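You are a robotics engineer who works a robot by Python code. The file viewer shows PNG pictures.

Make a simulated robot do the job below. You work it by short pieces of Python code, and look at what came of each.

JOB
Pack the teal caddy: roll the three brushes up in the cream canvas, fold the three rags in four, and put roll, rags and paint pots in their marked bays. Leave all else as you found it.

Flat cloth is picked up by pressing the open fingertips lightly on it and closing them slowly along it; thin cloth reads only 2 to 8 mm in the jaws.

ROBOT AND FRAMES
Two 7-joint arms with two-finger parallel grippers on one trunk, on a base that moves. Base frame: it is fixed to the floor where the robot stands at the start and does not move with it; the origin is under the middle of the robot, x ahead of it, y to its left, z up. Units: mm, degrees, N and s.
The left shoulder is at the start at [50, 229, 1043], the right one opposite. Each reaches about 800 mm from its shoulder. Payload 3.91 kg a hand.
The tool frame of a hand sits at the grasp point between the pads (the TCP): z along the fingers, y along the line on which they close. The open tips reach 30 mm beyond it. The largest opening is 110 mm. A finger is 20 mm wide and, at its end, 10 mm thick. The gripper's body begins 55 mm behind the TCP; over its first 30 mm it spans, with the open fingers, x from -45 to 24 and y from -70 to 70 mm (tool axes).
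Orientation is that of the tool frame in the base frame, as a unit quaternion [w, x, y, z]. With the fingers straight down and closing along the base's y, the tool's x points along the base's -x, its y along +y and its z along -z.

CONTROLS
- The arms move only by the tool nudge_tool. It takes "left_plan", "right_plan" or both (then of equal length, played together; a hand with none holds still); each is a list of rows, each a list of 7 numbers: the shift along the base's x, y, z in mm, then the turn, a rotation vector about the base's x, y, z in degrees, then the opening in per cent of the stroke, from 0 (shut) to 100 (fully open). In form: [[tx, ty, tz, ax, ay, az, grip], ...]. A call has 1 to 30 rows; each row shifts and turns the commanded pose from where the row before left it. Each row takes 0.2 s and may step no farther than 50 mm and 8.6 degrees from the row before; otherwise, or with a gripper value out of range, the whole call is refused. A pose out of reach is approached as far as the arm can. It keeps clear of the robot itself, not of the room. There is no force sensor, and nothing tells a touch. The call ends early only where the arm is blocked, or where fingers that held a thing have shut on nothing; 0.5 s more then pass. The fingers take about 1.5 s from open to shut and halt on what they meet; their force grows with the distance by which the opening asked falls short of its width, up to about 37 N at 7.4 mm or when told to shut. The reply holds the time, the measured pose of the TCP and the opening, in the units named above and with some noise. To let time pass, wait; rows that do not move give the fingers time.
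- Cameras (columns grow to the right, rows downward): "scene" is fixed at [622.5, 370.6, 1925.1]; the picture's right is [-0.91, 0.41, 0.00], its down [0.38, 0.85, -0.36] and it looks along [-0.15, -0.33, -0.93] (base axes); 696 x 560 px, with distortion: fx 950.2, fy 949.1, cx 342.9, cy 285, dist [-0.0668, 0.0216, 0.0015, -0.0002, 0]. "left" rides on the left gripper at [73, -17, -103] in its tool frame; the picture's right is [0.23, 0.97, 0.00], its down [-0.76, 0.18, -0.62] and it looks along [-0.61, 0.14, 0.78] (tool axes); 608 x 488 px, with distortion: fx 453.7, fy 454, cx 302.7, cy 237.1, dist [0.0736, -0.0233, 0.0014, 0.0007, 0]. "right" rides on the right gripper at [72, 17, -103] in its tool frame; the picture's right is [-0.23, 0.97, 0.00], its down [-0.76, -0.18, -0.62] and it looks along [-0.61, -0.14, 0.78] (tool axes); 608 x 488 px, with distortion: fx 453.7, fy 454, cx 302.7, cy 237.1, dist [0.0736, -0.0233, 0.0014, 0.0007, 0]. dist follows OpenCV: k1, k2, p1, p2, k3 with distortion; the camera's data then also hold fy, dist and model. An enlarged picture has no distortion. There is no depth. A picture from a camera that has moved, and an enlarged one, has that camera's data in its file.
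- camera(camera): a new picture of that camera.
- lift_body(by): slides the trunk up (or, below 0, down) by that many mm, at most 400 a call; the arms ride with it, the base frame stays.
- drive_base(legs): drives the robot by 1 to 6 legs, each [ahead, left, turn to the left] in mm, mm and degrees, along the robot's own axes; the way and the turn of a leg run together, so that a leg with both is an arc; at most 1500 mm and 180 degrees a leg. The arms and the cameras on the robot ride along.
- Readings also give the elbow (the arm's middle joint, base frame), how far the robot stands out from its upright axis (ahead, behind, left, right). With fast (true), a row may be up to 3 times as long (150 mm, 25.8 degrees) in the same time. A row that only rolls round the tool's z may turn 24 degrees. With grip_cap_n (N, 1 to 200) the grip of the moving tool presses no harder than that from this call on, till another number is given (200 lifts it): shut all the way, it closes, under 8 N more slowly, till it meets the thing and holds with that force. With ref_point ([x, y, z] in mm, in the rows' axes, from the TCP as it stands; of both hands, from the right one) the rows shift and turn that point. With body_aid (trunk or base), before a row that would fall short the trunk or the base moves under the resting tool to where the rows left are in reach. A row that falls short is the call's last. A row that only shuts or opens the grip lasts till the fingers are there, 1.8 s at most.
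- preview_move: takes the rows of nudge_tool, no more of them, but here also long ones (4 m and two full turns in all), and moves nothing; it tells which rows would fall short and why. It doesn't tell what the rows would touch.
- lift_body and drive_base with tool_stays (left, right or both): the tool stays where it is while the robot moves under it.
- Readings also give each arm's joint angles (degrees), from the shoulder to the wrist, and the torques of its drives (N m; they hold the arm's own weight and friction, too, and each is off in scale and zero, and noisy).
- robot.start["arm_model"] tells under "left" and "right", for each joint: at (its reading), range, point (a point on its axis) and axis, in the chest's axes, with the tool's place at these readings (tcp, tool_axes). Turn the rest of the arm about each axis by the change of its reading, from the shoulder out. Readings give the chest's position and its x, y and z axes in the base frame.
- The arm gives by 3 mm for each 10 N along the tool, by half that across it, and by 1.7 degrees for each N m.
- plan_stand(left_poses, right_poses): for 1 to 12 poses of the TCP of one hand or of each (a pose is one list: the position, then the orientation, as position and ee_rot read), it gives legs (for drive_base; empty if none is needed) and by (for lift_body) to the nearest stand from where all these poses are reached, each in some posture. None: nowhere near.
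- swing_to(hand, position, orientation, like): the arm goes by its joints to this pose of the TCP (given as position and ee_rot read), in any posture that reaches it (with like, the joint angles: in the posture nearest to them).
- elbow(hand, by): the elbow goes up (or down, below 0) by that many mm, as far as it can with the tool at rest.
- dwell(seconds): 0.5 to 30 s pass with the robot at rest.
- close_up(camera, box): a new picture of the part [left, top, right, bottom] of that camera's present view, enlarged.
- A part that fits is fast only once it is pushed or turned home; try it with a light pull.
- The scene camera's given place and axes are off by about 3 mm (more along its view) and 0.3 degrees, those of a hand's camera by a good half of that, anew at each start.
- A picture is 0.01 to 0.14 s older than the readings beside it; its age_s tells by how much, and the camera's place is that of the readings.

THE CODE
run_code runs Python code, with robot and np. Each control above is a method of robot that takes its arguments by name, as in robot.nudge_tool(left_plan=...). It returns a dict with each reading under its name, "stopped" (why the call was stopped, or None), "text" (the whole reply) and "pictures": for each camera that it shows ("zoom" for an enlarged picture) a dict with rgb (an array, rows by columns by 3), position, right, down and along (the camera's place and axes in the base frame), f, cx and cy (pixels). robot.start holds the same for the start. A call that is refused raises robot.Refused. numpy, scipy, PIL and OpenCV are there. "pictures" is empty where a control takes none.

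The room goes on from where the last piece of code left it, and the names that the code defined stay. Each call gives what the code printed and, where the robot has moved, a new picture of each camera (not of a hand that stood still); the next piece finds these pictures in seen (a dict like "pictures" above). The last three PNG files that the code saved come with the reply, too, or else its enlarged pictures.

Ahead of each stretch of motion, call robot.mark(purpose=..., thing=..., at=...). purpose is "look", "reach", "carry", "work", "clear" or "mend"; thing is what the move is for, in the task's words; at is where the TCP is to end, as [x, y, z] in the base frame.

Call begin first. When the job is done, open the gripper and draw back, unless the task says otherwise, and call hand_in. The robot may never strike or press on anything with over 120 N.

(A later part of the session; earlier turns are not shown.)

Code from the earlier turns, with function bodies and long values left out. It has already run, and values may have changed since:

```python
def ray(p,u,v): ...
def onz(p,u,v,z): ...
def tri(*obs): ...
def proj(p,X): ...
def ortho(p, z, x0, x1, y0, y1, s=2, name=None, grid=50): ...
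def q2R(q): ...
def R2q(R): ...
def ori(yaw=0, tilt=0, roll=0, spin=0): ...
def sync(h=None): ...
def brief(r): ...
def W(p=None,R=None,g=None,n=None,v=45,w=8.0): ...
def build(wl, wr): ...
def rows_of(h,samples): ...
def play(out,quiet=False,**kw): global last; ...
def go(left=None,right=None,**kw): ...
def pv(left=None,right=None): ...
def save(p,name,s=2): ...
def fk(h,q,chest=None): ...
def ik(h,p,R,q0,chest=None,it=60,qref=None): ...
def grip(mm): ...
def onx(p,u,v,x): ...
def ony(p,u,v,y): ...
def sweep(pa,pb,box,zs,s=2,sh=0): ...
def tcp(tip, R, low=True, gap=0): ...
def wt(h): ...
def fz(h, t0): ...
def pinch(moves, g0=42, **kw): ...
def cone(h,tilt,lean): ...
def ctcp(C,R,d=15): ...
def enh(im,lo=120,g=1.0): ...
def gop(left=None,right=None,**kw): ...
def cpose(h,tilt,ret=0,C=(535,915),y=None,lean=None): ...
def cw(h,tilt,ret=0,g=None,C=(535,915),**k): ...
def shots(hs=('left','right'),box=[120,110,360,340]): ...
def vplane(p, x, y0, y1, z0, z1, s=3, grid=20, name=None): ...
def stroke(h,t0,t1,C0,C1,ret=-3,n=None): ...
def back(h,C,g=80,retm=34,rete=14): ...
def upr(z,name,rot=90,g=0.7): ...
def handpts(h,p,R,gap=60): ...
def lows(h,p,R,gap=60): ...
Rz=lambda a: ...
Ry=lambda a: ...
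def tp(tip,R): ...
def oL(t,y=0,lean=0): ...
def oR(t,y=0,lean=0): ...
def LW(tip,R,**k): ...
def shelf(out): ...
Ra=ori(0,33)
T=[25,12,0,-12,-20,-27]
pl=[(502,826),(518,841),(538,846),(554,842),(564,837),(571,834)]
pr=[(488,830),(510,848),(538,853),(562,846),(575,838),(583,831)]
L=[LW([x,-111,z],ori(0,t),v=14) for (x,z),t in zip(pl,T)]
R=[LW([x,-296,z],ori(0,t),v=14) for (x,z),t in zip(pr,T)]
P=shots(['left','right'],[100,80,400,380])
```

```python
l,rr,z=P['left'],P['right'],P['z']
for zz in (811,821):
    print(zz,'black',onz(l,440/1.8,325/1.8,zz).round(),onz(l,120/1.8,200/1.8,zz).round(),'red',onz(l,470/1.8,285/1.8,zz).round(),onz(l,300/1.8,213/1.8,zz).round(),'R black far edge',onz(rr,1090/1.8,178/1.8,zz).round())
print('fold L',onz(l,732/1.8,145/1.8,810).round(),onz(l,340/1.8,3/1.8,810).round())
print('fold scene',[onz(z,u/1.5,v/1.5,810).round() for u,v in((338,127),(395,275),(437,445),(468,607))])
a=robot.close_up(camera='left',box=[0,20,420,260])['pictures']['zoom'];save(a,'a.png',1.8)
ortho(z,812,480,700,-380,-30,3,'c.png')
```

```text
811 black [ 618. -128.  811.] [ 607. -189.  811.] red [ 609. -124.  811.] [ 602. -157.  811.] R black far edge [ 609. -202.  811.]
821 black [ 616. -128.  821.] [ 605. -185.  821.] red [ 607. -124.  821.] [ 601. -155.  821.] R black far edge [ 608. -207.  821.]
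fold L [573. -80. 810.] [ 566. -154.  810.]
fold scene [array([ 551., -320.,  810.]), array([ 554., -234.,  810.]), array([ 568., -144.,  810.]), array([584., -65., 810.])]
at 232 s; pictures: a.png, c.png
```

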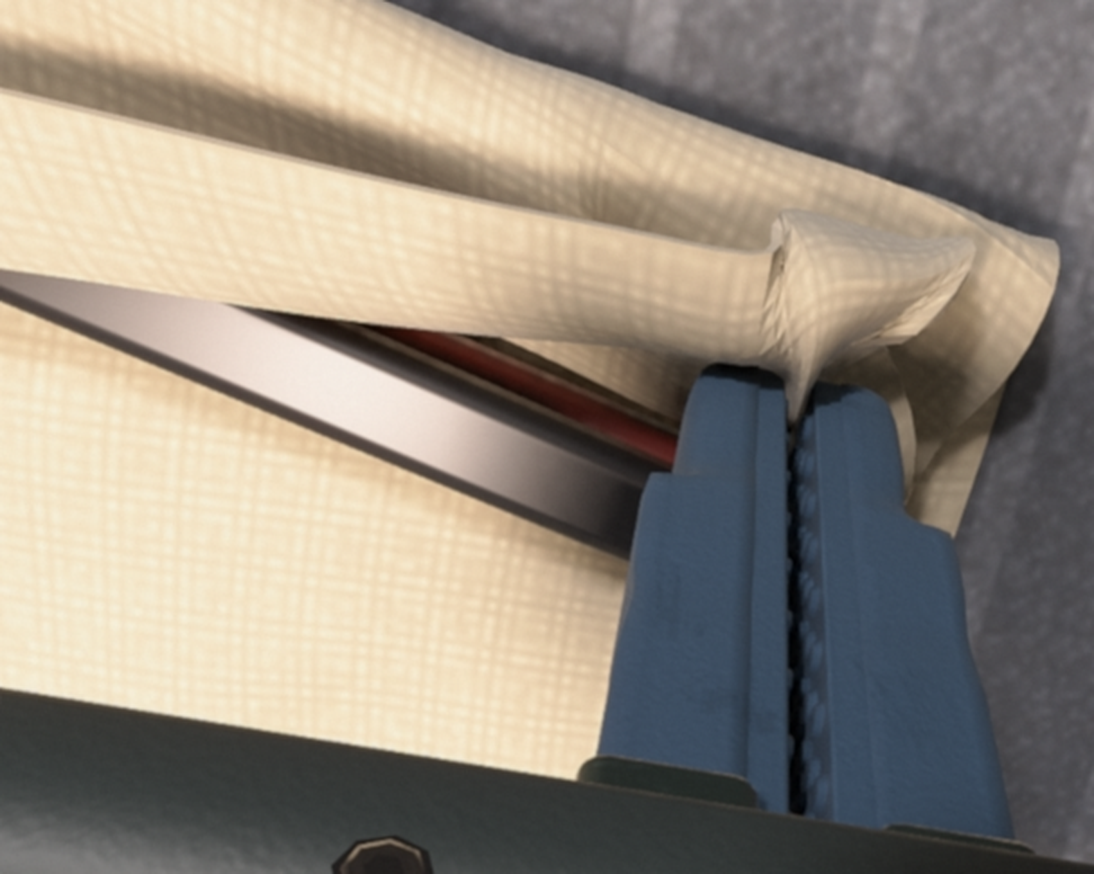

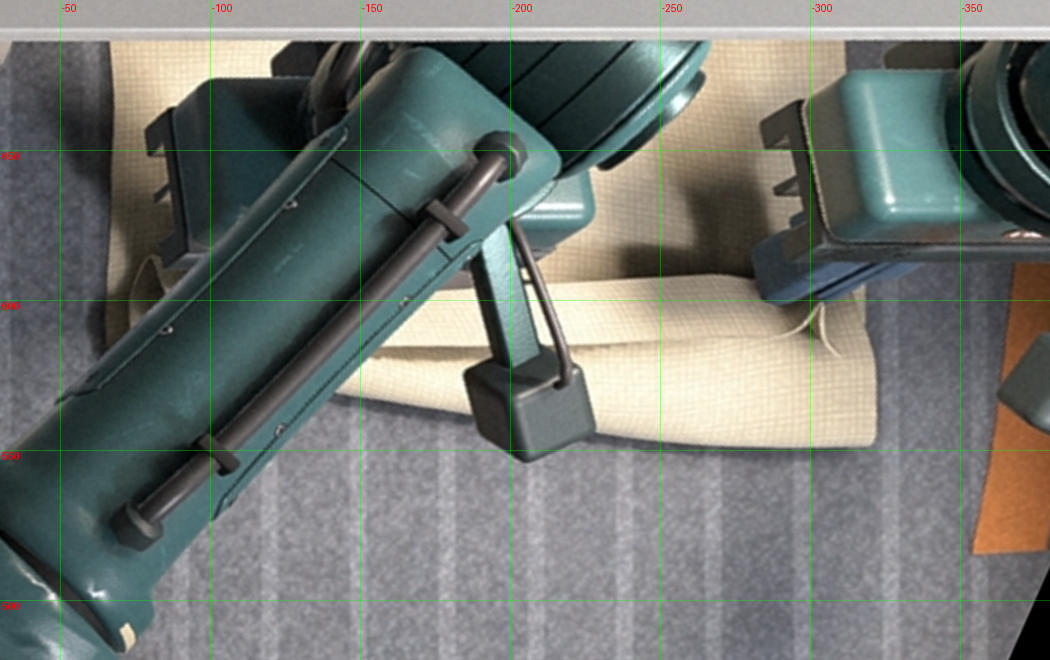

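```python
robot.mark(purpose='work',thing='cream canvas',at=[650,-120,840])
r=gop([LW([608,-114,846],ori(0,-16),v=12),LW([634,-120,846],ori(0,-12),v=12),LW([646,-122,832],ori(0,-10),v=10),LW([646,-122,814],ori(0,-10),v=10)],None)
P=shots(['left','right'],[100,80,400,380])
```

```text
9 rows; every row is in reach
t 234.5 stopped None
 left [651.5, -121.4, 843.6] (cmd [650.5, -122.0, 839.6], ang err 0.2) gap 2.0 J [89, 6, -91, 48, 97, -96, 42] elbow [450.0, 66.1, 1038.1]
 right [617.7, -297.5, 846.2] (cmd [618.0, -296.0, 845.7], ang err 0.4) gap 2.0 J [88, 18, -90, 60, 101, -102, 42] elbow [439.8, -481.8, 1032.8]
 base [88.9, -173.8, -0.1] chest [89.1, -175.2, 1043.7]
at 235 s; pictures: scene, left, a.png, b.png, c.png
```

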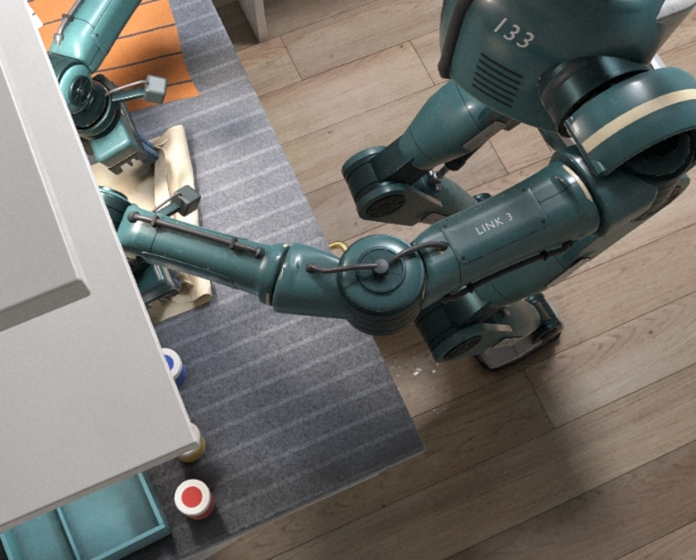

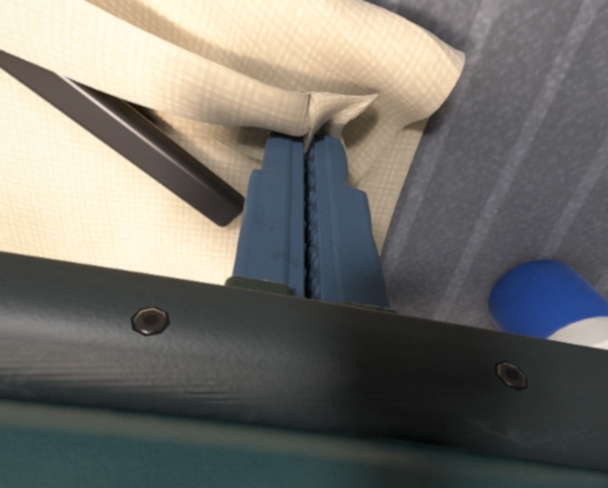

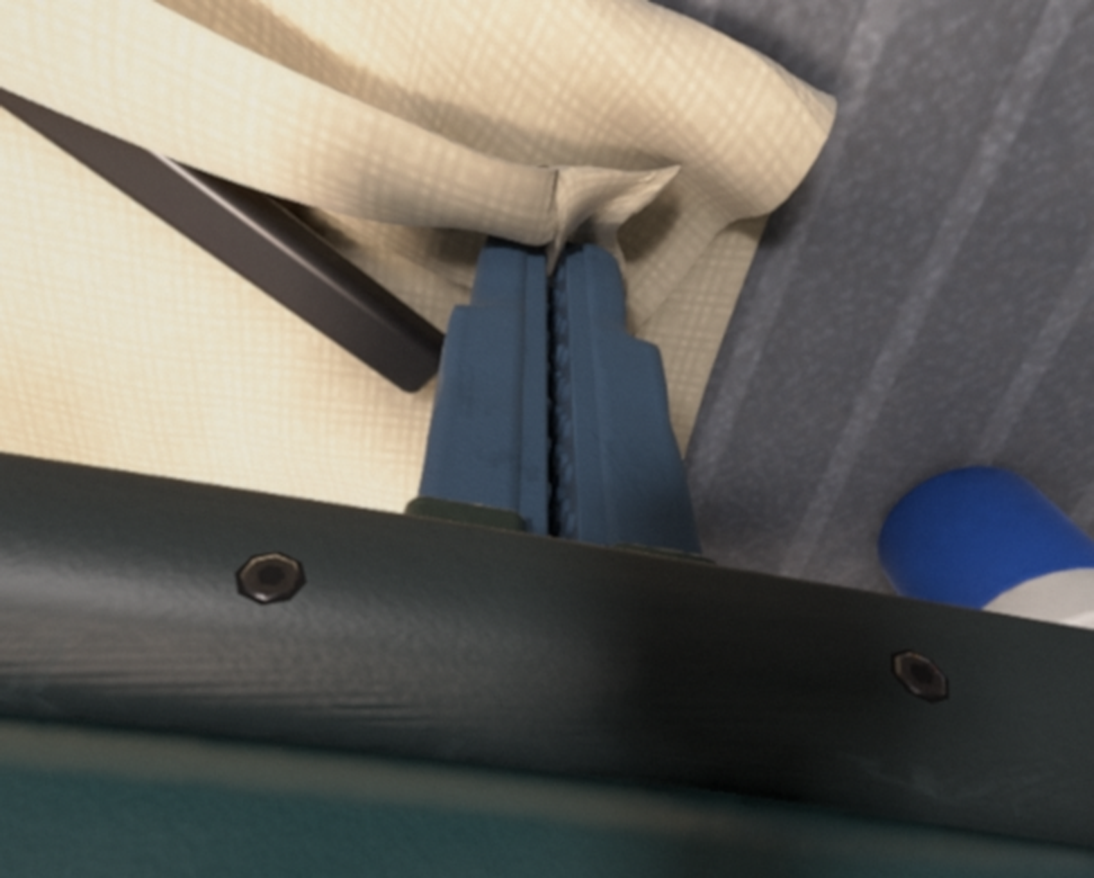

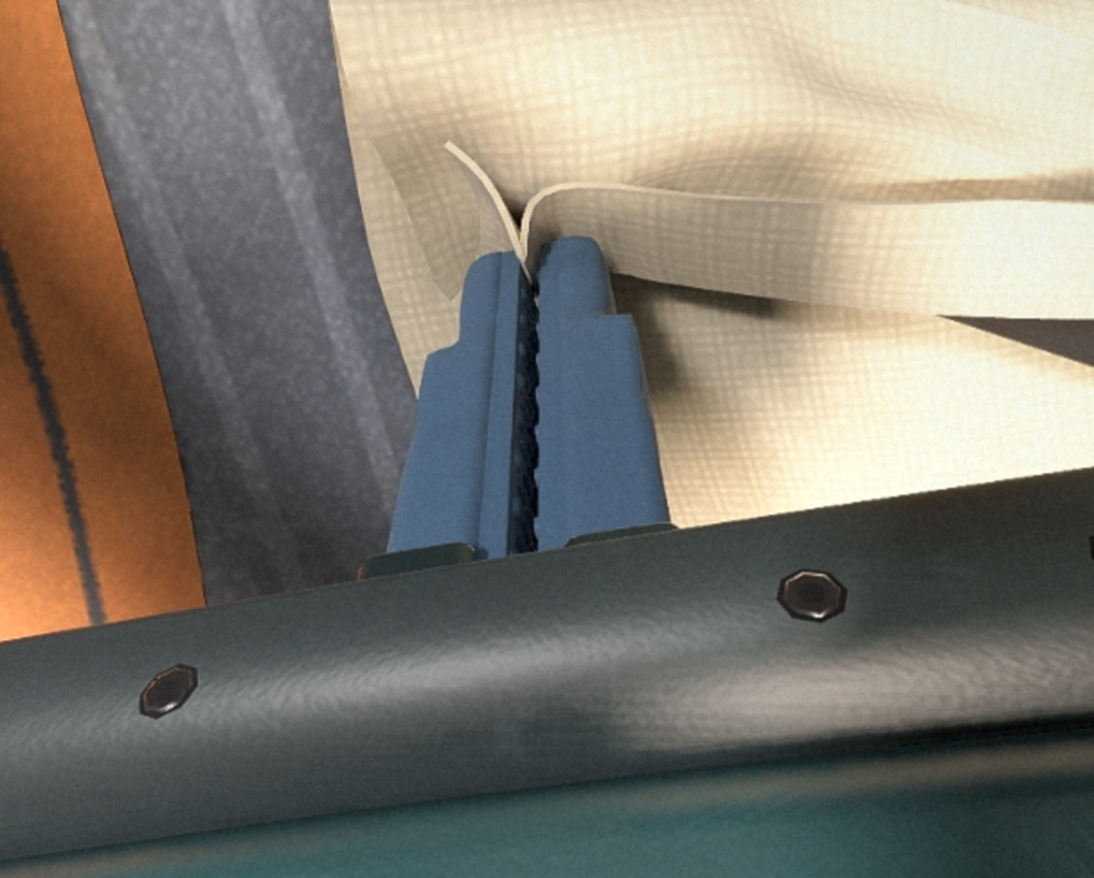

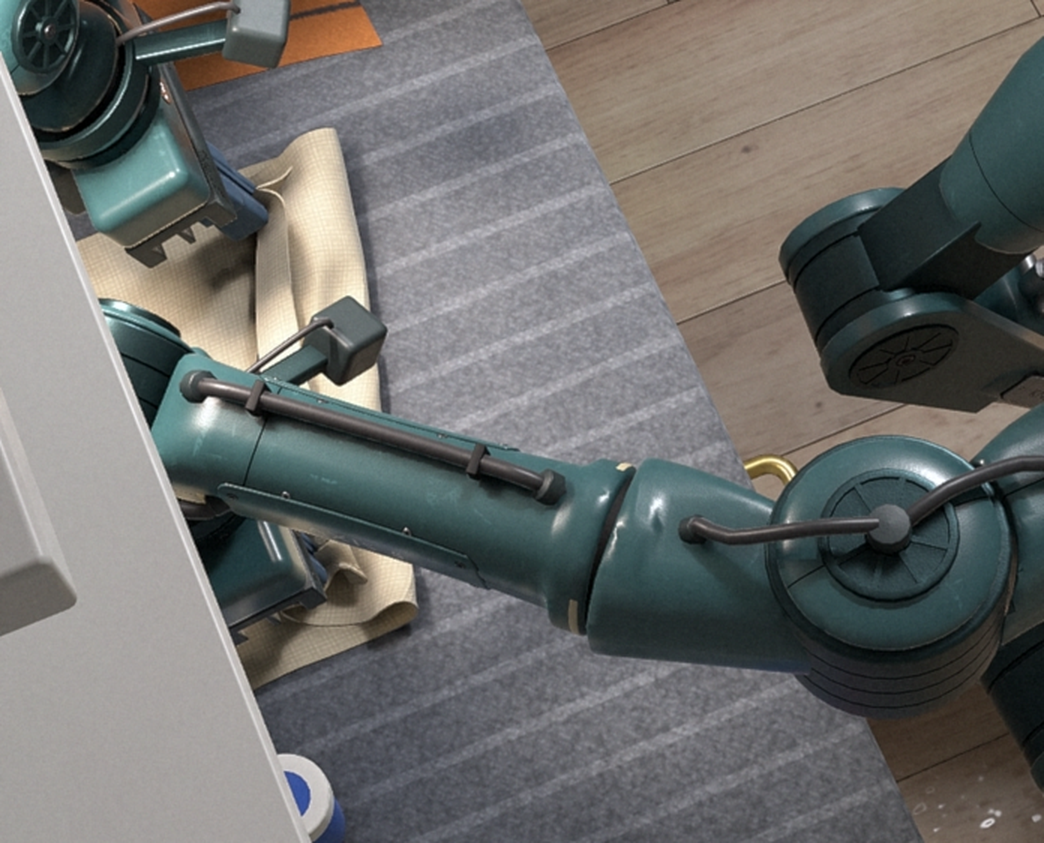

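```python
robot.mark(purpose='mend',thing='cream canvas',at=[470,-205,835])
T=[(-10,-16),(-5,-8),(5,5),(18,18),(25,25),(25,25)]
pl=[(642,-120,850),(600,-114,882),(545,-110,880),(503,-109,842),(489,-108,815),(487,-108,806)]
pr=[(606,-296,848),(575,-296,874),(525,-296,870),(486,-296,838),(475,-296,813),(474,-296,804)]
L=[LW(p,ori(0,t[0]),v=22) for p,t in zip(pl,T)]
R=[LW(p,ori(0,t[1]),v=22) for p,t in zip(pr,T)]
L[-1]=W(tcp([489,-108,806],ori(0,25)),ori(0,25),n=1);R[-1]=W(tcp([476,-296,803],ori(0,25)),ori(0,25),n=1)
r=gop(L,R)
P=shots(['left','right'],[100,80,400,380])
```

```text
14 rows; every row is in reach
t 238.1 stopped None
 left [477.1, -107.6, 836.3] (cmd [476.3, -108.0, 837.4], ang err 0.2) gap 2.0 J [92, 30, -100, 128, 61, -86, 101] elbow [419.1, 190.1, 1051.1]
 right [463.1, -297.0, 833.6] (cmd [463.3, -296.0, 834.4], ang err 0.4) gap 2.0 J [88, 42, -96, 135, 58, -88, 95] elbow [382.9, -597.0, 1031.0]
 base [88.9, -173.8, -0.1] chest [90.0, -175.4, 1043.5]
at 238 s; pictures: scene, right, left, a.png, b.png, c.png
```

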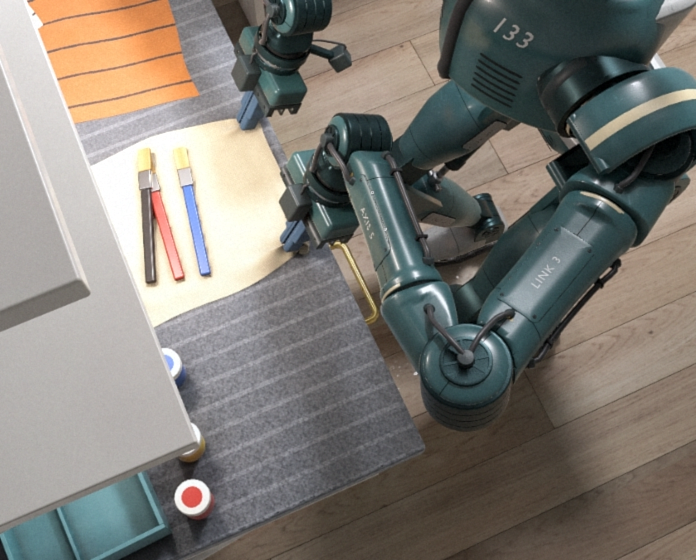

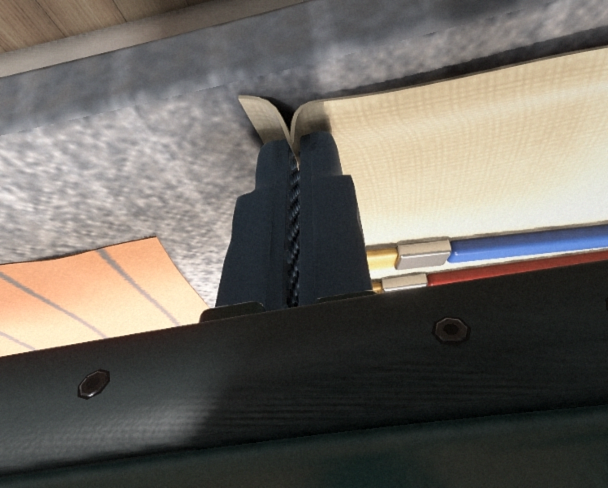

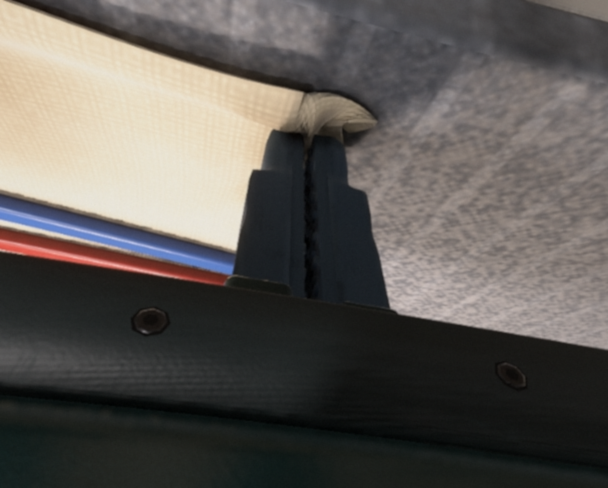

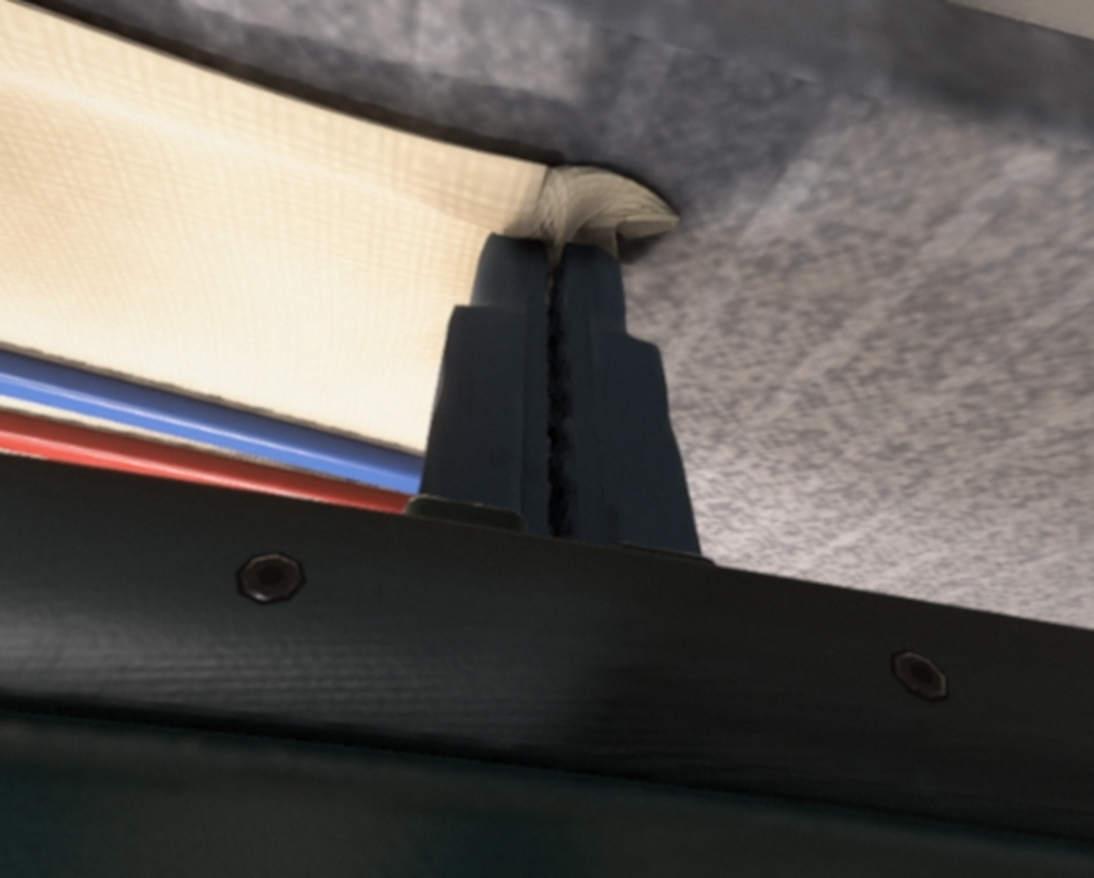

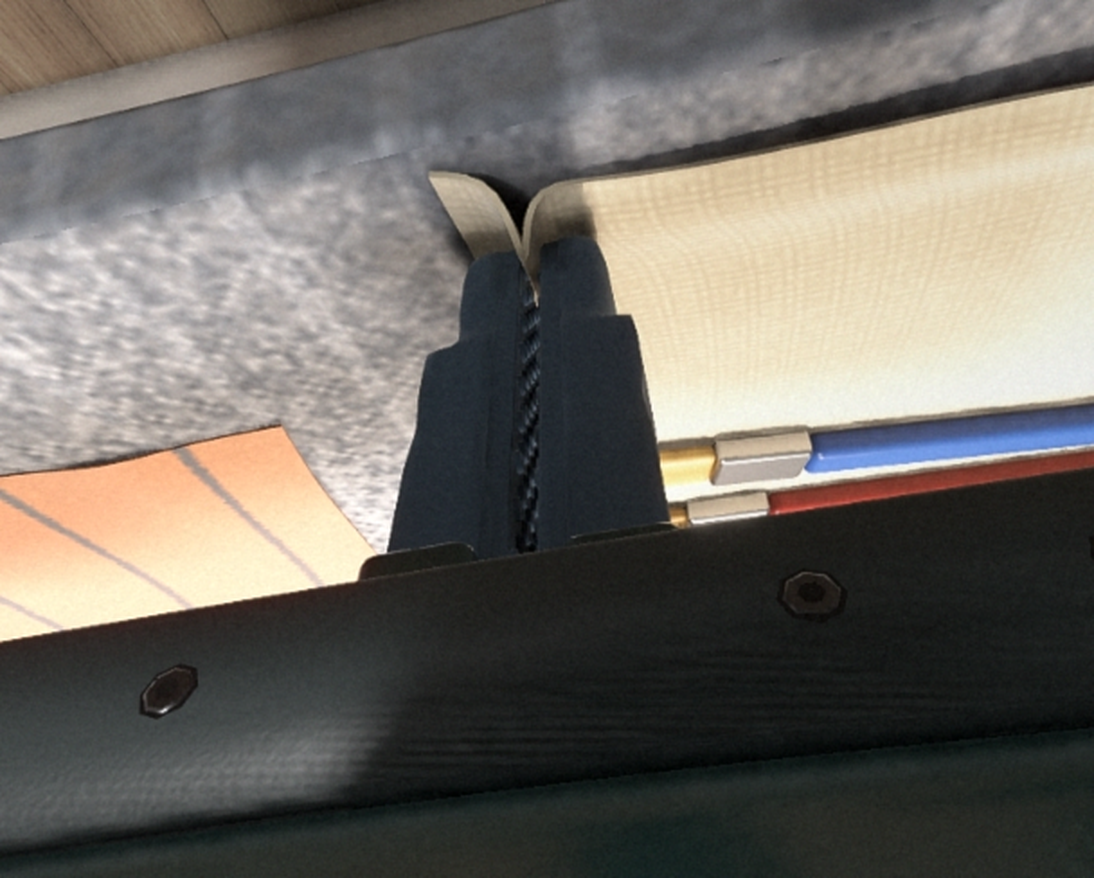

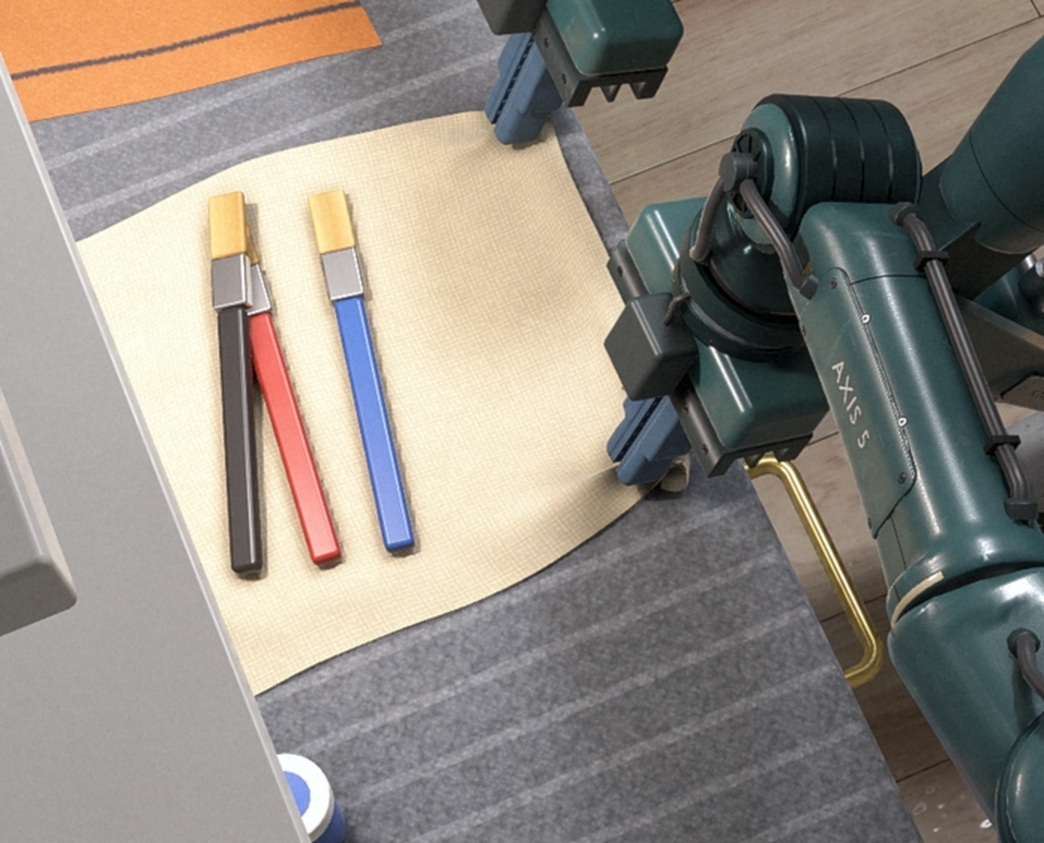

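```python
z=P['z']
for n,(a,b) in dict(blue=((327,192,808),(401,549,811)),red=((258,312,811),(326,560,811)),black=((226,194,820),(247,571,811))).items():
    print(n,onz(z,a[0]/1.5,a[1]/1.5,a[2]).round(1),onz(z,b[0]/1.5,b[1]/1.5,b[2]).round(1))
ortho(z,810,440,700,-380,-30,3,'c.png')
```

```text
blue [ 568.2 -290.1  808. ] [ 601.7 -102.6  811. ]
red [ 620.2 -241.5  811. ] [ 634.6 -111.4  811. ]
black [ 612.9 -301.3  820. ] [ 669.  -120.8  811. ]
at 238 s; pictures: c.png
```

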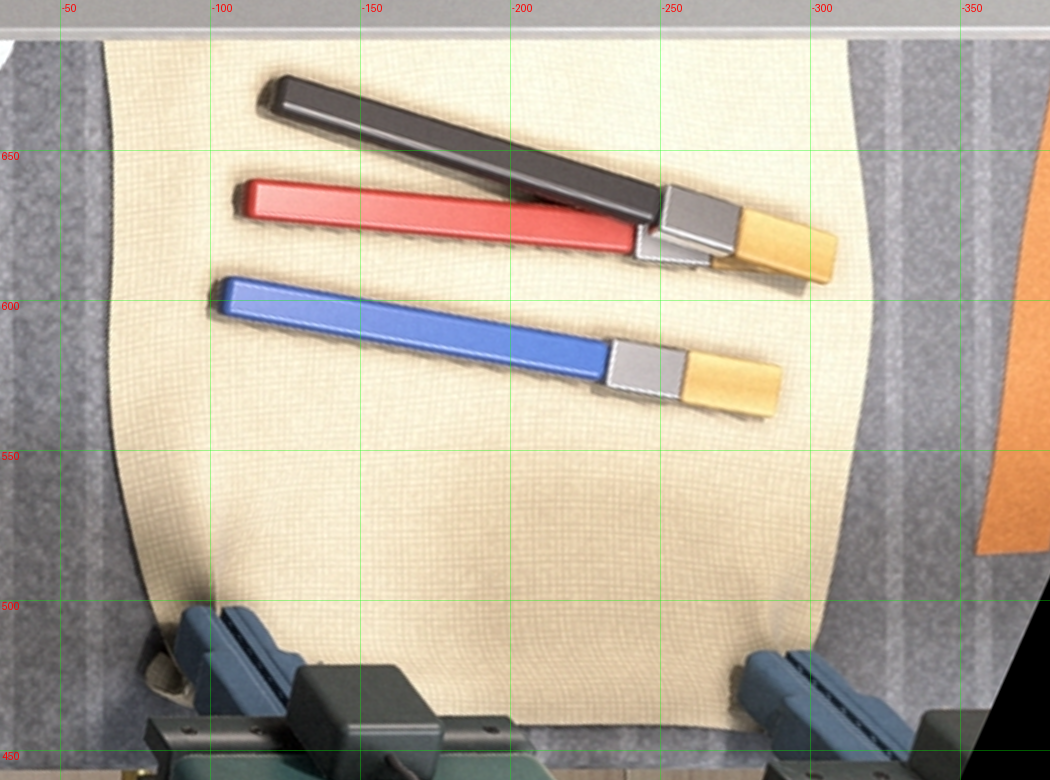

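```python
robot.mark(purpose='clear',thing='cream canvas',at=[475,-95,870])
Ra=ori(0,25)
L=[W(tcp([487,-100,802],Ra),g=grip(18),n=3),W(tcp([486,-92,802],Ra),g=grip(34),n=3),W(n=1),W(tcp([486,-90,845],Ra),g=grip(36),n=2)]
R=[W(tcp([476,-303,799.5],Ra),g=grip(18),n=3),W(tcp([476,-311,799.5],Ra),g=grip(34),n=3),W(n=1),W(tcp([476,-313,845],Ra),g=grip(36),n=2)]
r=gop(L,R,quiet=True)
robot.mark(purpose='mend',thing='black brush',at=[625,-271,880])
r=gop([W([640,-75,935],oL(8,0),g=grip(34),w=8.5)],[W([625,-273,885],oR(0,-17),g=grip(34),w=8.5)])
P=shots(['left','right'],[100,80,400,380])
```

```text
9 rows; every row is in reach
11 rows; every row is in reach
t 243.3 stopped None
 left [641.3, -73.6, 934.1] (cmd [640.0, -75.0, 935.0], ang err 0.4) gap 33.7 J [102, 24, -94, 78, 94, -89, -36] elbow [426.0, 159.9, 1101.0]
 right [625.1, -274.1, 885.0] (cmd [625.0, -273.0, 885.0], ang err 0.3) gap 34.3 J [94, 22, -91, 76, 94, -92, -19] elbow [433.1, -504.0, 1066.1]
 base [88.9, -173.9, -0.1] chest [89.9, -175.3, 1043.1]
at 243 s; pictures: scene, right, left, a.png, b.png, c.png
```

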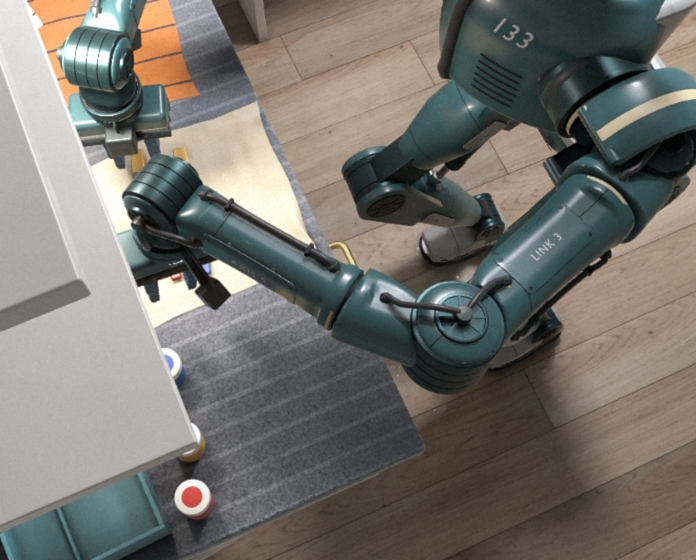

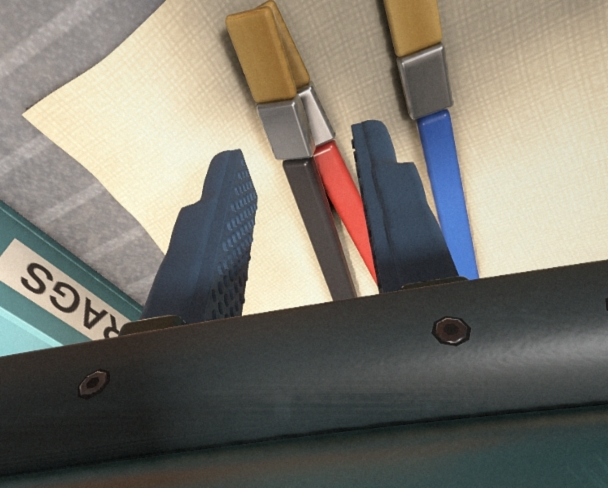

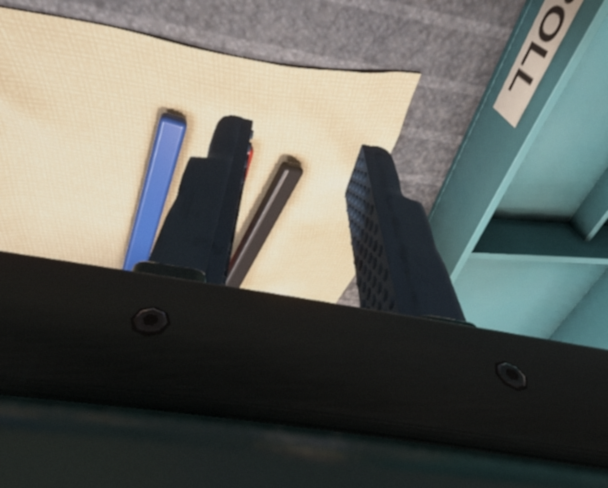

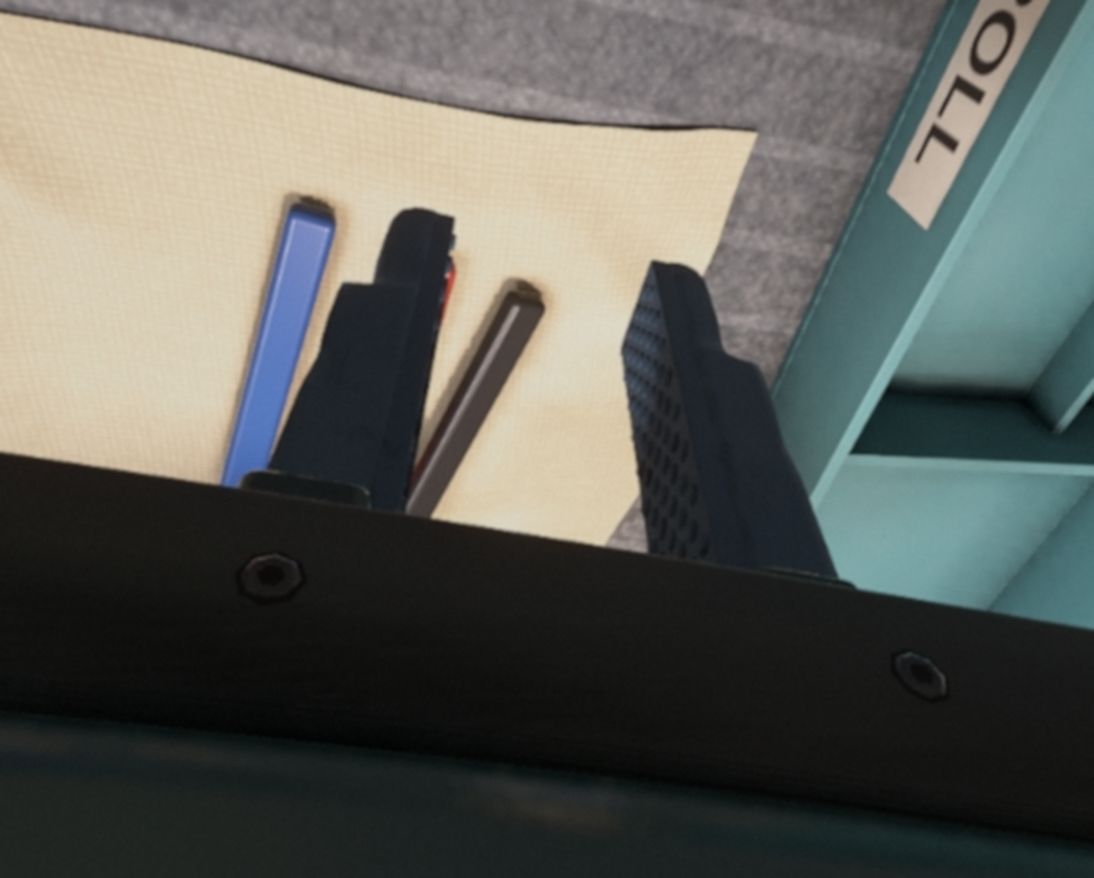

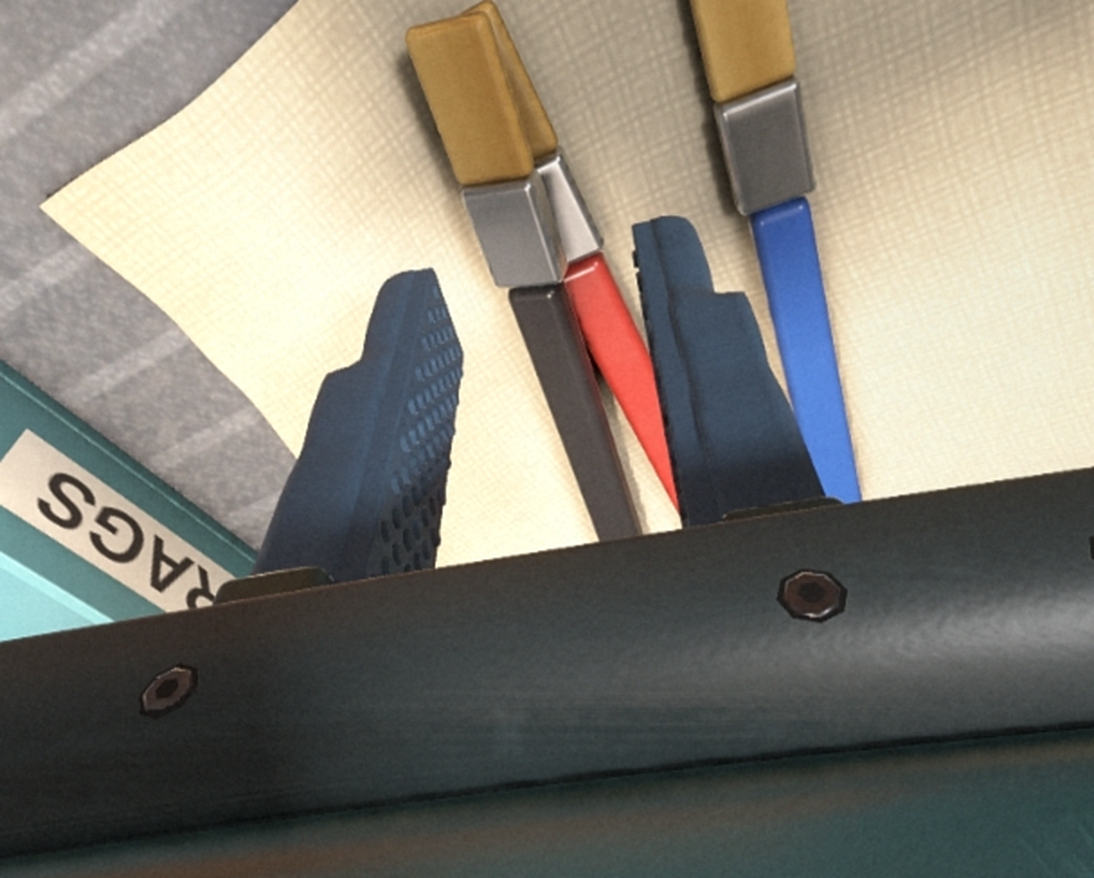

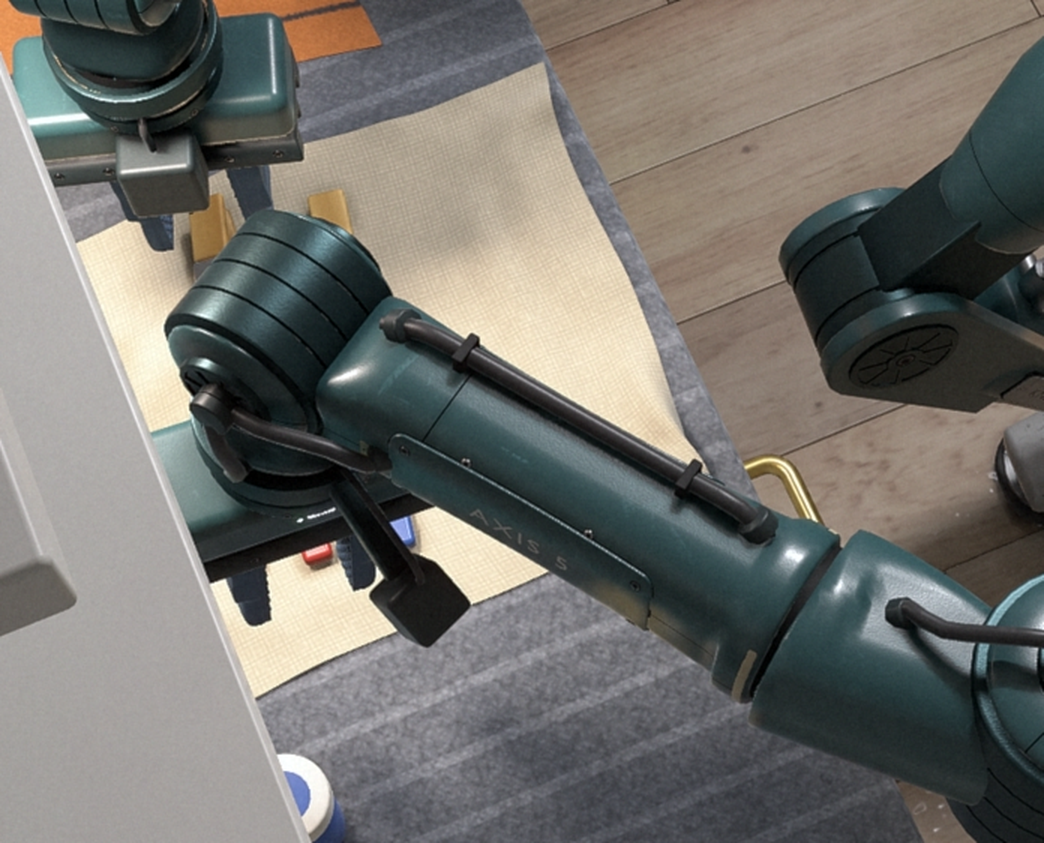

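```python
l,rr=P['left'],P['right']
def M(p,d,s=1.8):
    for n,(u,v,z) in d.items(): print(n,onz(p,u/s,v/s,z).round(1))
M(rr,dict(blk_head=(450,22,820),blk_fer0=(497,184,822),blk_fer1=(528,286,821),blk_h=(615,537,815),red_joint=(583,258,811),red_h=(668,480,811),blue_joint=(780,207,811),blue_h=(838,498,811),far_corner=(41,207,801),e1=(200,352,801),e2=(293,452,801),side=(297,3,801),side2=(170,118,801)))
M(l,dict(farL=(757,131,802),f1=(705,272,802),f2=(607,543,802),s1=(520,117,802),s2=(200,48,802),blue_end=(311,213,812),blk_end=(526,300,812)))
```

```text
blk_head [ 621.6 -314.7  820. ]
blk_fer0 [ 630.  -284.7  822. ]
blk_fer1 [ 636.9 -260.4  821. ]
blk_h [ 659.6 -170.9  815. ]
red_joint [ 624.7 -255.7  811. ]
red_h [ 637.  -180.6  811. ]
blue_joint [ 580.1 -244.3  811. ]
blue_h [ 596.7 -149.4  811. ]
far_corner [ 732.7 -326.4  801. ]
e1 [ 730.5 -278.1  801. ]
e2 [ 732.6 -238.2  801. ]
side [ 650.8 -330.5  801. ]
side2 [ 690.7 -326.7  801. ]
farL [723.9 -70.  802. ]
f1 [ 725.  -117.1  802. ]
f2 [ 728.2 -250.9  802. ]
s1 [653.4 -78.  802. ]
s2 [570.1 -76.2 802. ]
blue_end [ 598.8 -111.3  812. ]
blk_end [ 665.  -130.2  812. ]
at 243 s; pictures: none, as the robot has not moved
```

```python
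robot.mark(purpose='mend',thing='black brush',at=[633.5,-272.5,845])
r=go([W([628,-120,905],oL(0,-6.3),g=grip(30),n=3)],[W([633.5,-272,858],oR(0,-14),n=2),W([633.5,-272,845],n=2),W(g=0)],grip_cap_n=15)
if 14<r['right_finger_gap']<20:
    robot.mark(purpose='mend',thing='red brush',at=[625.5,-170,862])
    r=go([W(n=2),W([626,-140,895]),W([625.5,-170,868],n=2)],[W([633,-275,875],n=2),W([630,-350,880],oR(0,0)),W(n=1)])
P=shots(['left','right'],None)
```

```text
t 246.4 stopped None
 left [629.5, -118.4, 903.8] (cmd [628.0, -120.0, 905.0], ang err 0.2) gap 30.9 J [98, 15, -93, 70, 97, -92, -42] elbow [442.1, 115.9, 1083.1]
 right [633.4, -274.1, 845.0] (cmd [633.5, -272.0, 845.0], ang err 0.2) gap 0.0 J [91, 22, -94, 74, 92, -87, -24] elbow [435.0, -500.1, 1048.0]
 base [88.9, -173.8, -0.1] chest [89.8, -175.2, 1042.8]
at 246 s; pictures: scene, right, left, a.png, b.png
```

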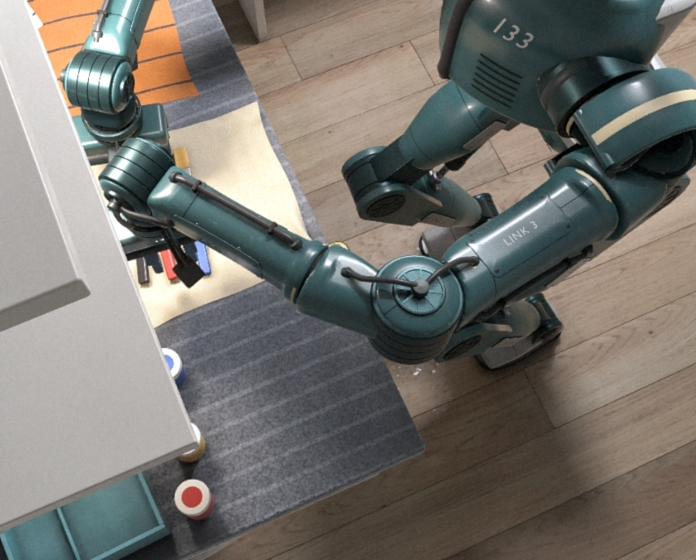

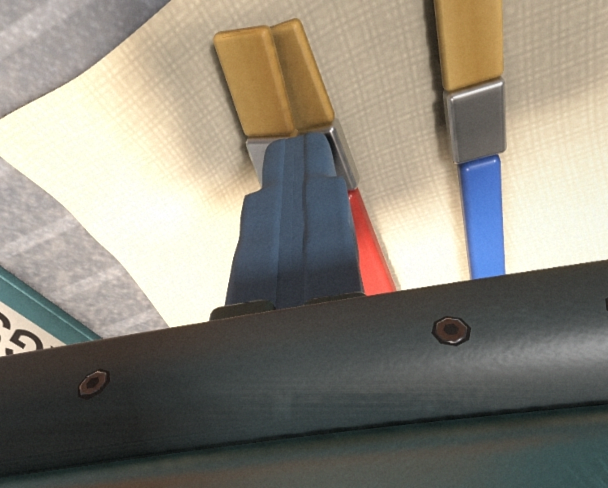

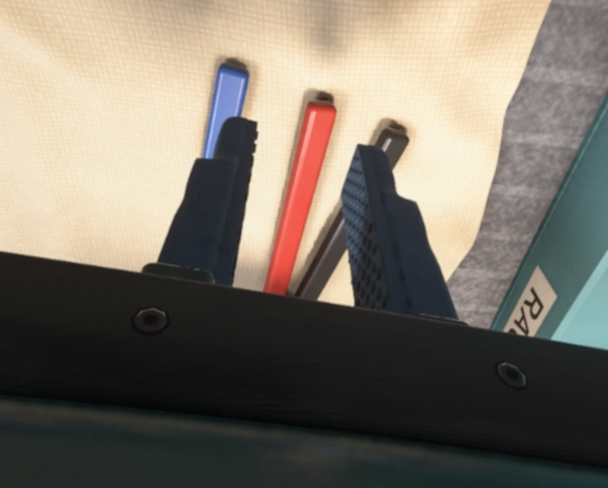

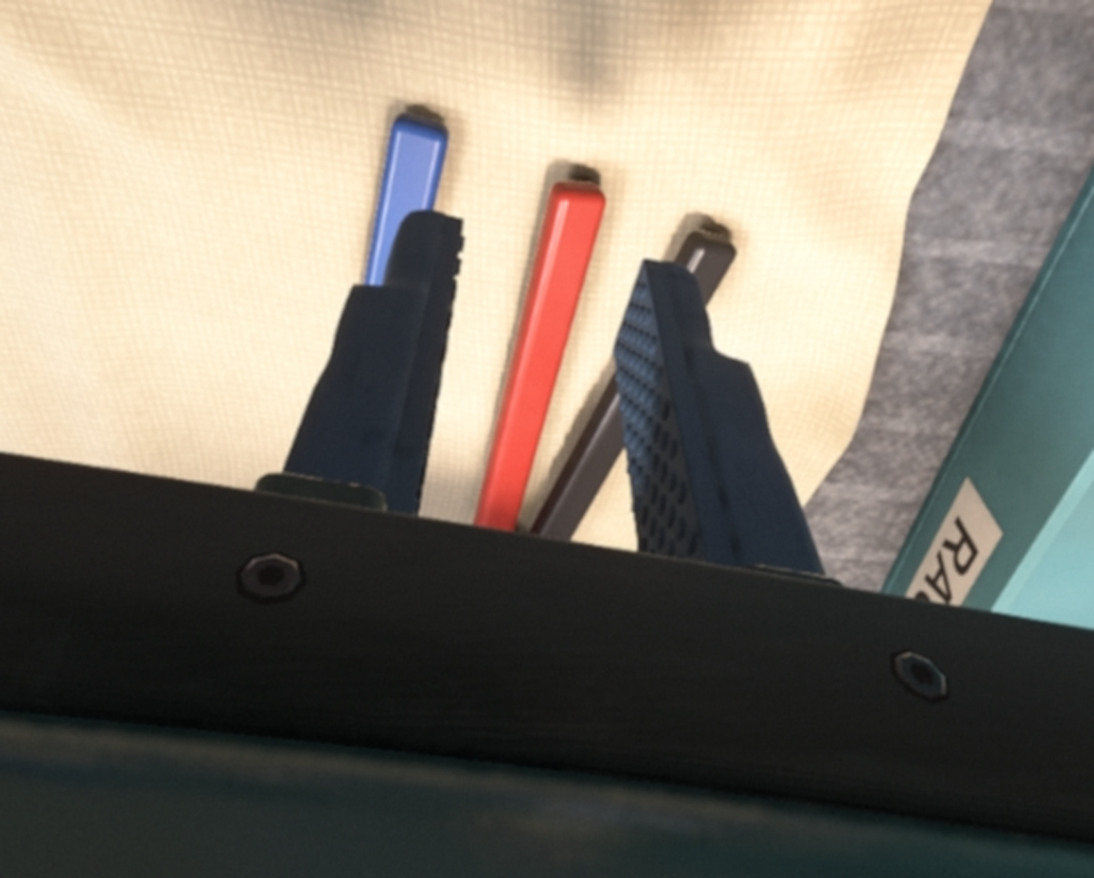

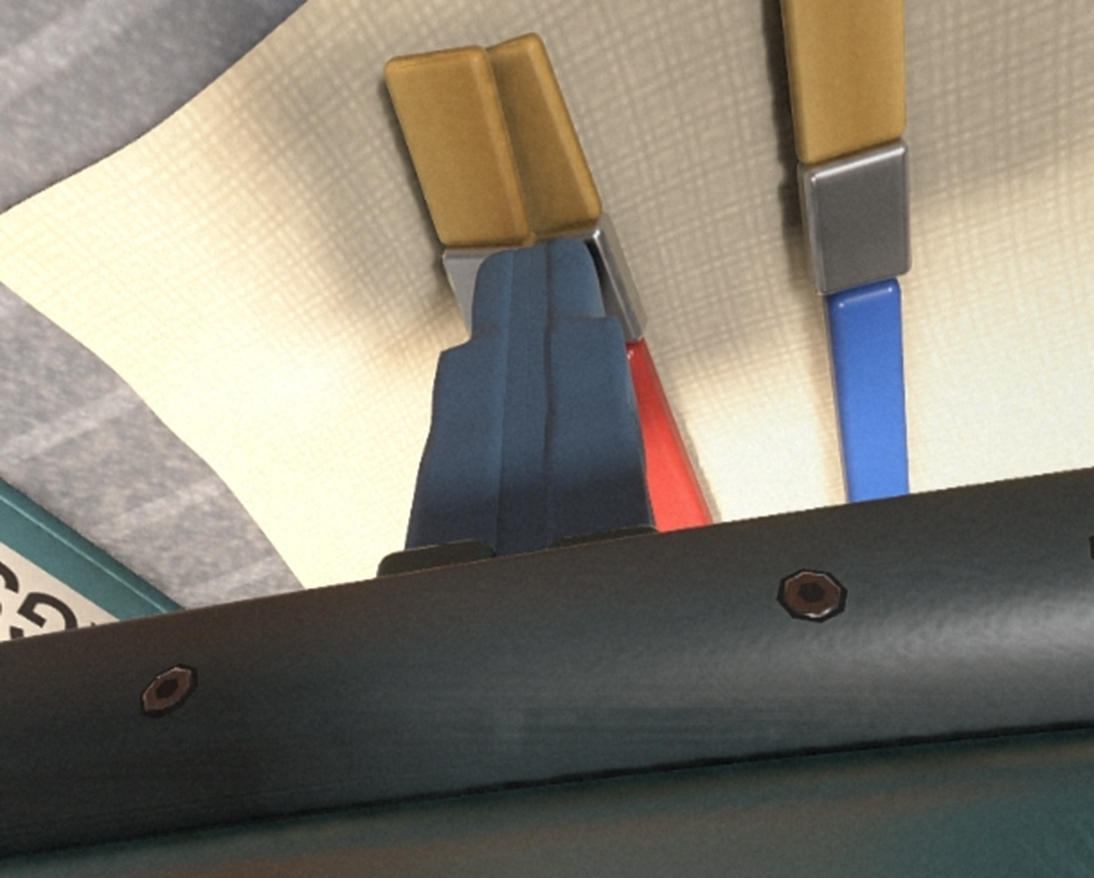

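```python
l,rr=P['left'],P['right']
M(l,dict(blue_end=(419,128,812),red_end=(579,196,812),red_h=(497,525,812),blk_end=(711,243,812),blk_h=(552,530,813)))
M(rr,dict(blk_head=(436,55,812),blk_f=(482,245,813),red_head=(503,42,808),red_f=(560,232,809),blue_f=(853,160,811),blue_joint=(864,293,811),blue_h=(877,495,811)))
```

```text
blue_end [ 599.  -113.5  812. ]
red_end [ 638.7 -125.5  812. ]
red_h [ 627.6 -243.   812. ]
blk_end [ 674.3 -134.1  812. ]
blk_h [ 646.2 -242.3  813. ]
blk_head [ 630.2 -316.3  812. ]
blk_f [ 639.4 -285.7  813. ]
red_head [ 620.6 -312.5  808. ]
red_f [ 626.5 -279.9  809. ]
blue_f [ 576.3 -269.8  811. ]
blue_joint [ 580.5 -243.4  811. ]
blue_h [ 590.2 -189.7  811. ]
at 246 s; pictures: none, as the robot has not moved
```

```python
robot.mark(purpose='mend',thing='blue brush',at=[578.4,-256.5,834])
r=go(None,[W([630,-272,862],g=grip(14),n=2),W([578.4,-255.5,858],oR(0,-10.3),g=grip(32),n=3),W([578.4,-255.5,834],n=3),W(g=0)],grip_cap_n=15)
if 14<r['right_finger_gap']<20:
    robot.mark(purpose='mend',thing='red brush',at=[634.5,-170,836])
    r=go([W(n=2),W([632,-140,890],oL(0,-5.4),g=grip(22)),W([634.3,-170,858],n=2)],[W([578,-258,868],n=2),W([590,-350,878],oR(0,0)),W(n=1)])
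P=shots(['left','right'],None)
```

```text
t 249.4 stopped None
 left [629.5, -118.4, 903.8] (cmd [628.0, -120.0, 905.0], ang err 0.2) gap 30.9 J [98, 15, -93, 70, 97, -92, -42] elbow [442.1, 115.9, 1083.1]
 right [577.8, -256.9, 834.1] (cmd [578.4, -255.5, 834.0], ang err 0.5) gap 17.3 J [91, 25, -94, 89, 90, -86, -16] elbow [429.0, -516.1, 1045.2]
 base [88.9, -173.8, -0.1] chest [89.9, -175.2, 1043.0]
t 251.4 stopped None
 left [635.3, -168.9, 856.9] (cmd [634.3, -170.0, 858.0], ang err 0.2) gap 21.4 J [94, 6, -96, 62, 96, -87, -40] elbow [450.0, 66.9, 1060.9]
 right [589.4, -351.8, 877.8] (cmd [590.0, -350.0, 878.0], ang err 0.1) gap 17.3 J [95, 38, -92, 92, 94, -91, -37] elbow [394.0, -579.8, 1064.0]
 base [88.9, -173.8, -0.1] chest [89.6, -175.2, 1041.9]
at 251 s; pictures: scene, right, left, a.png, b.png
```

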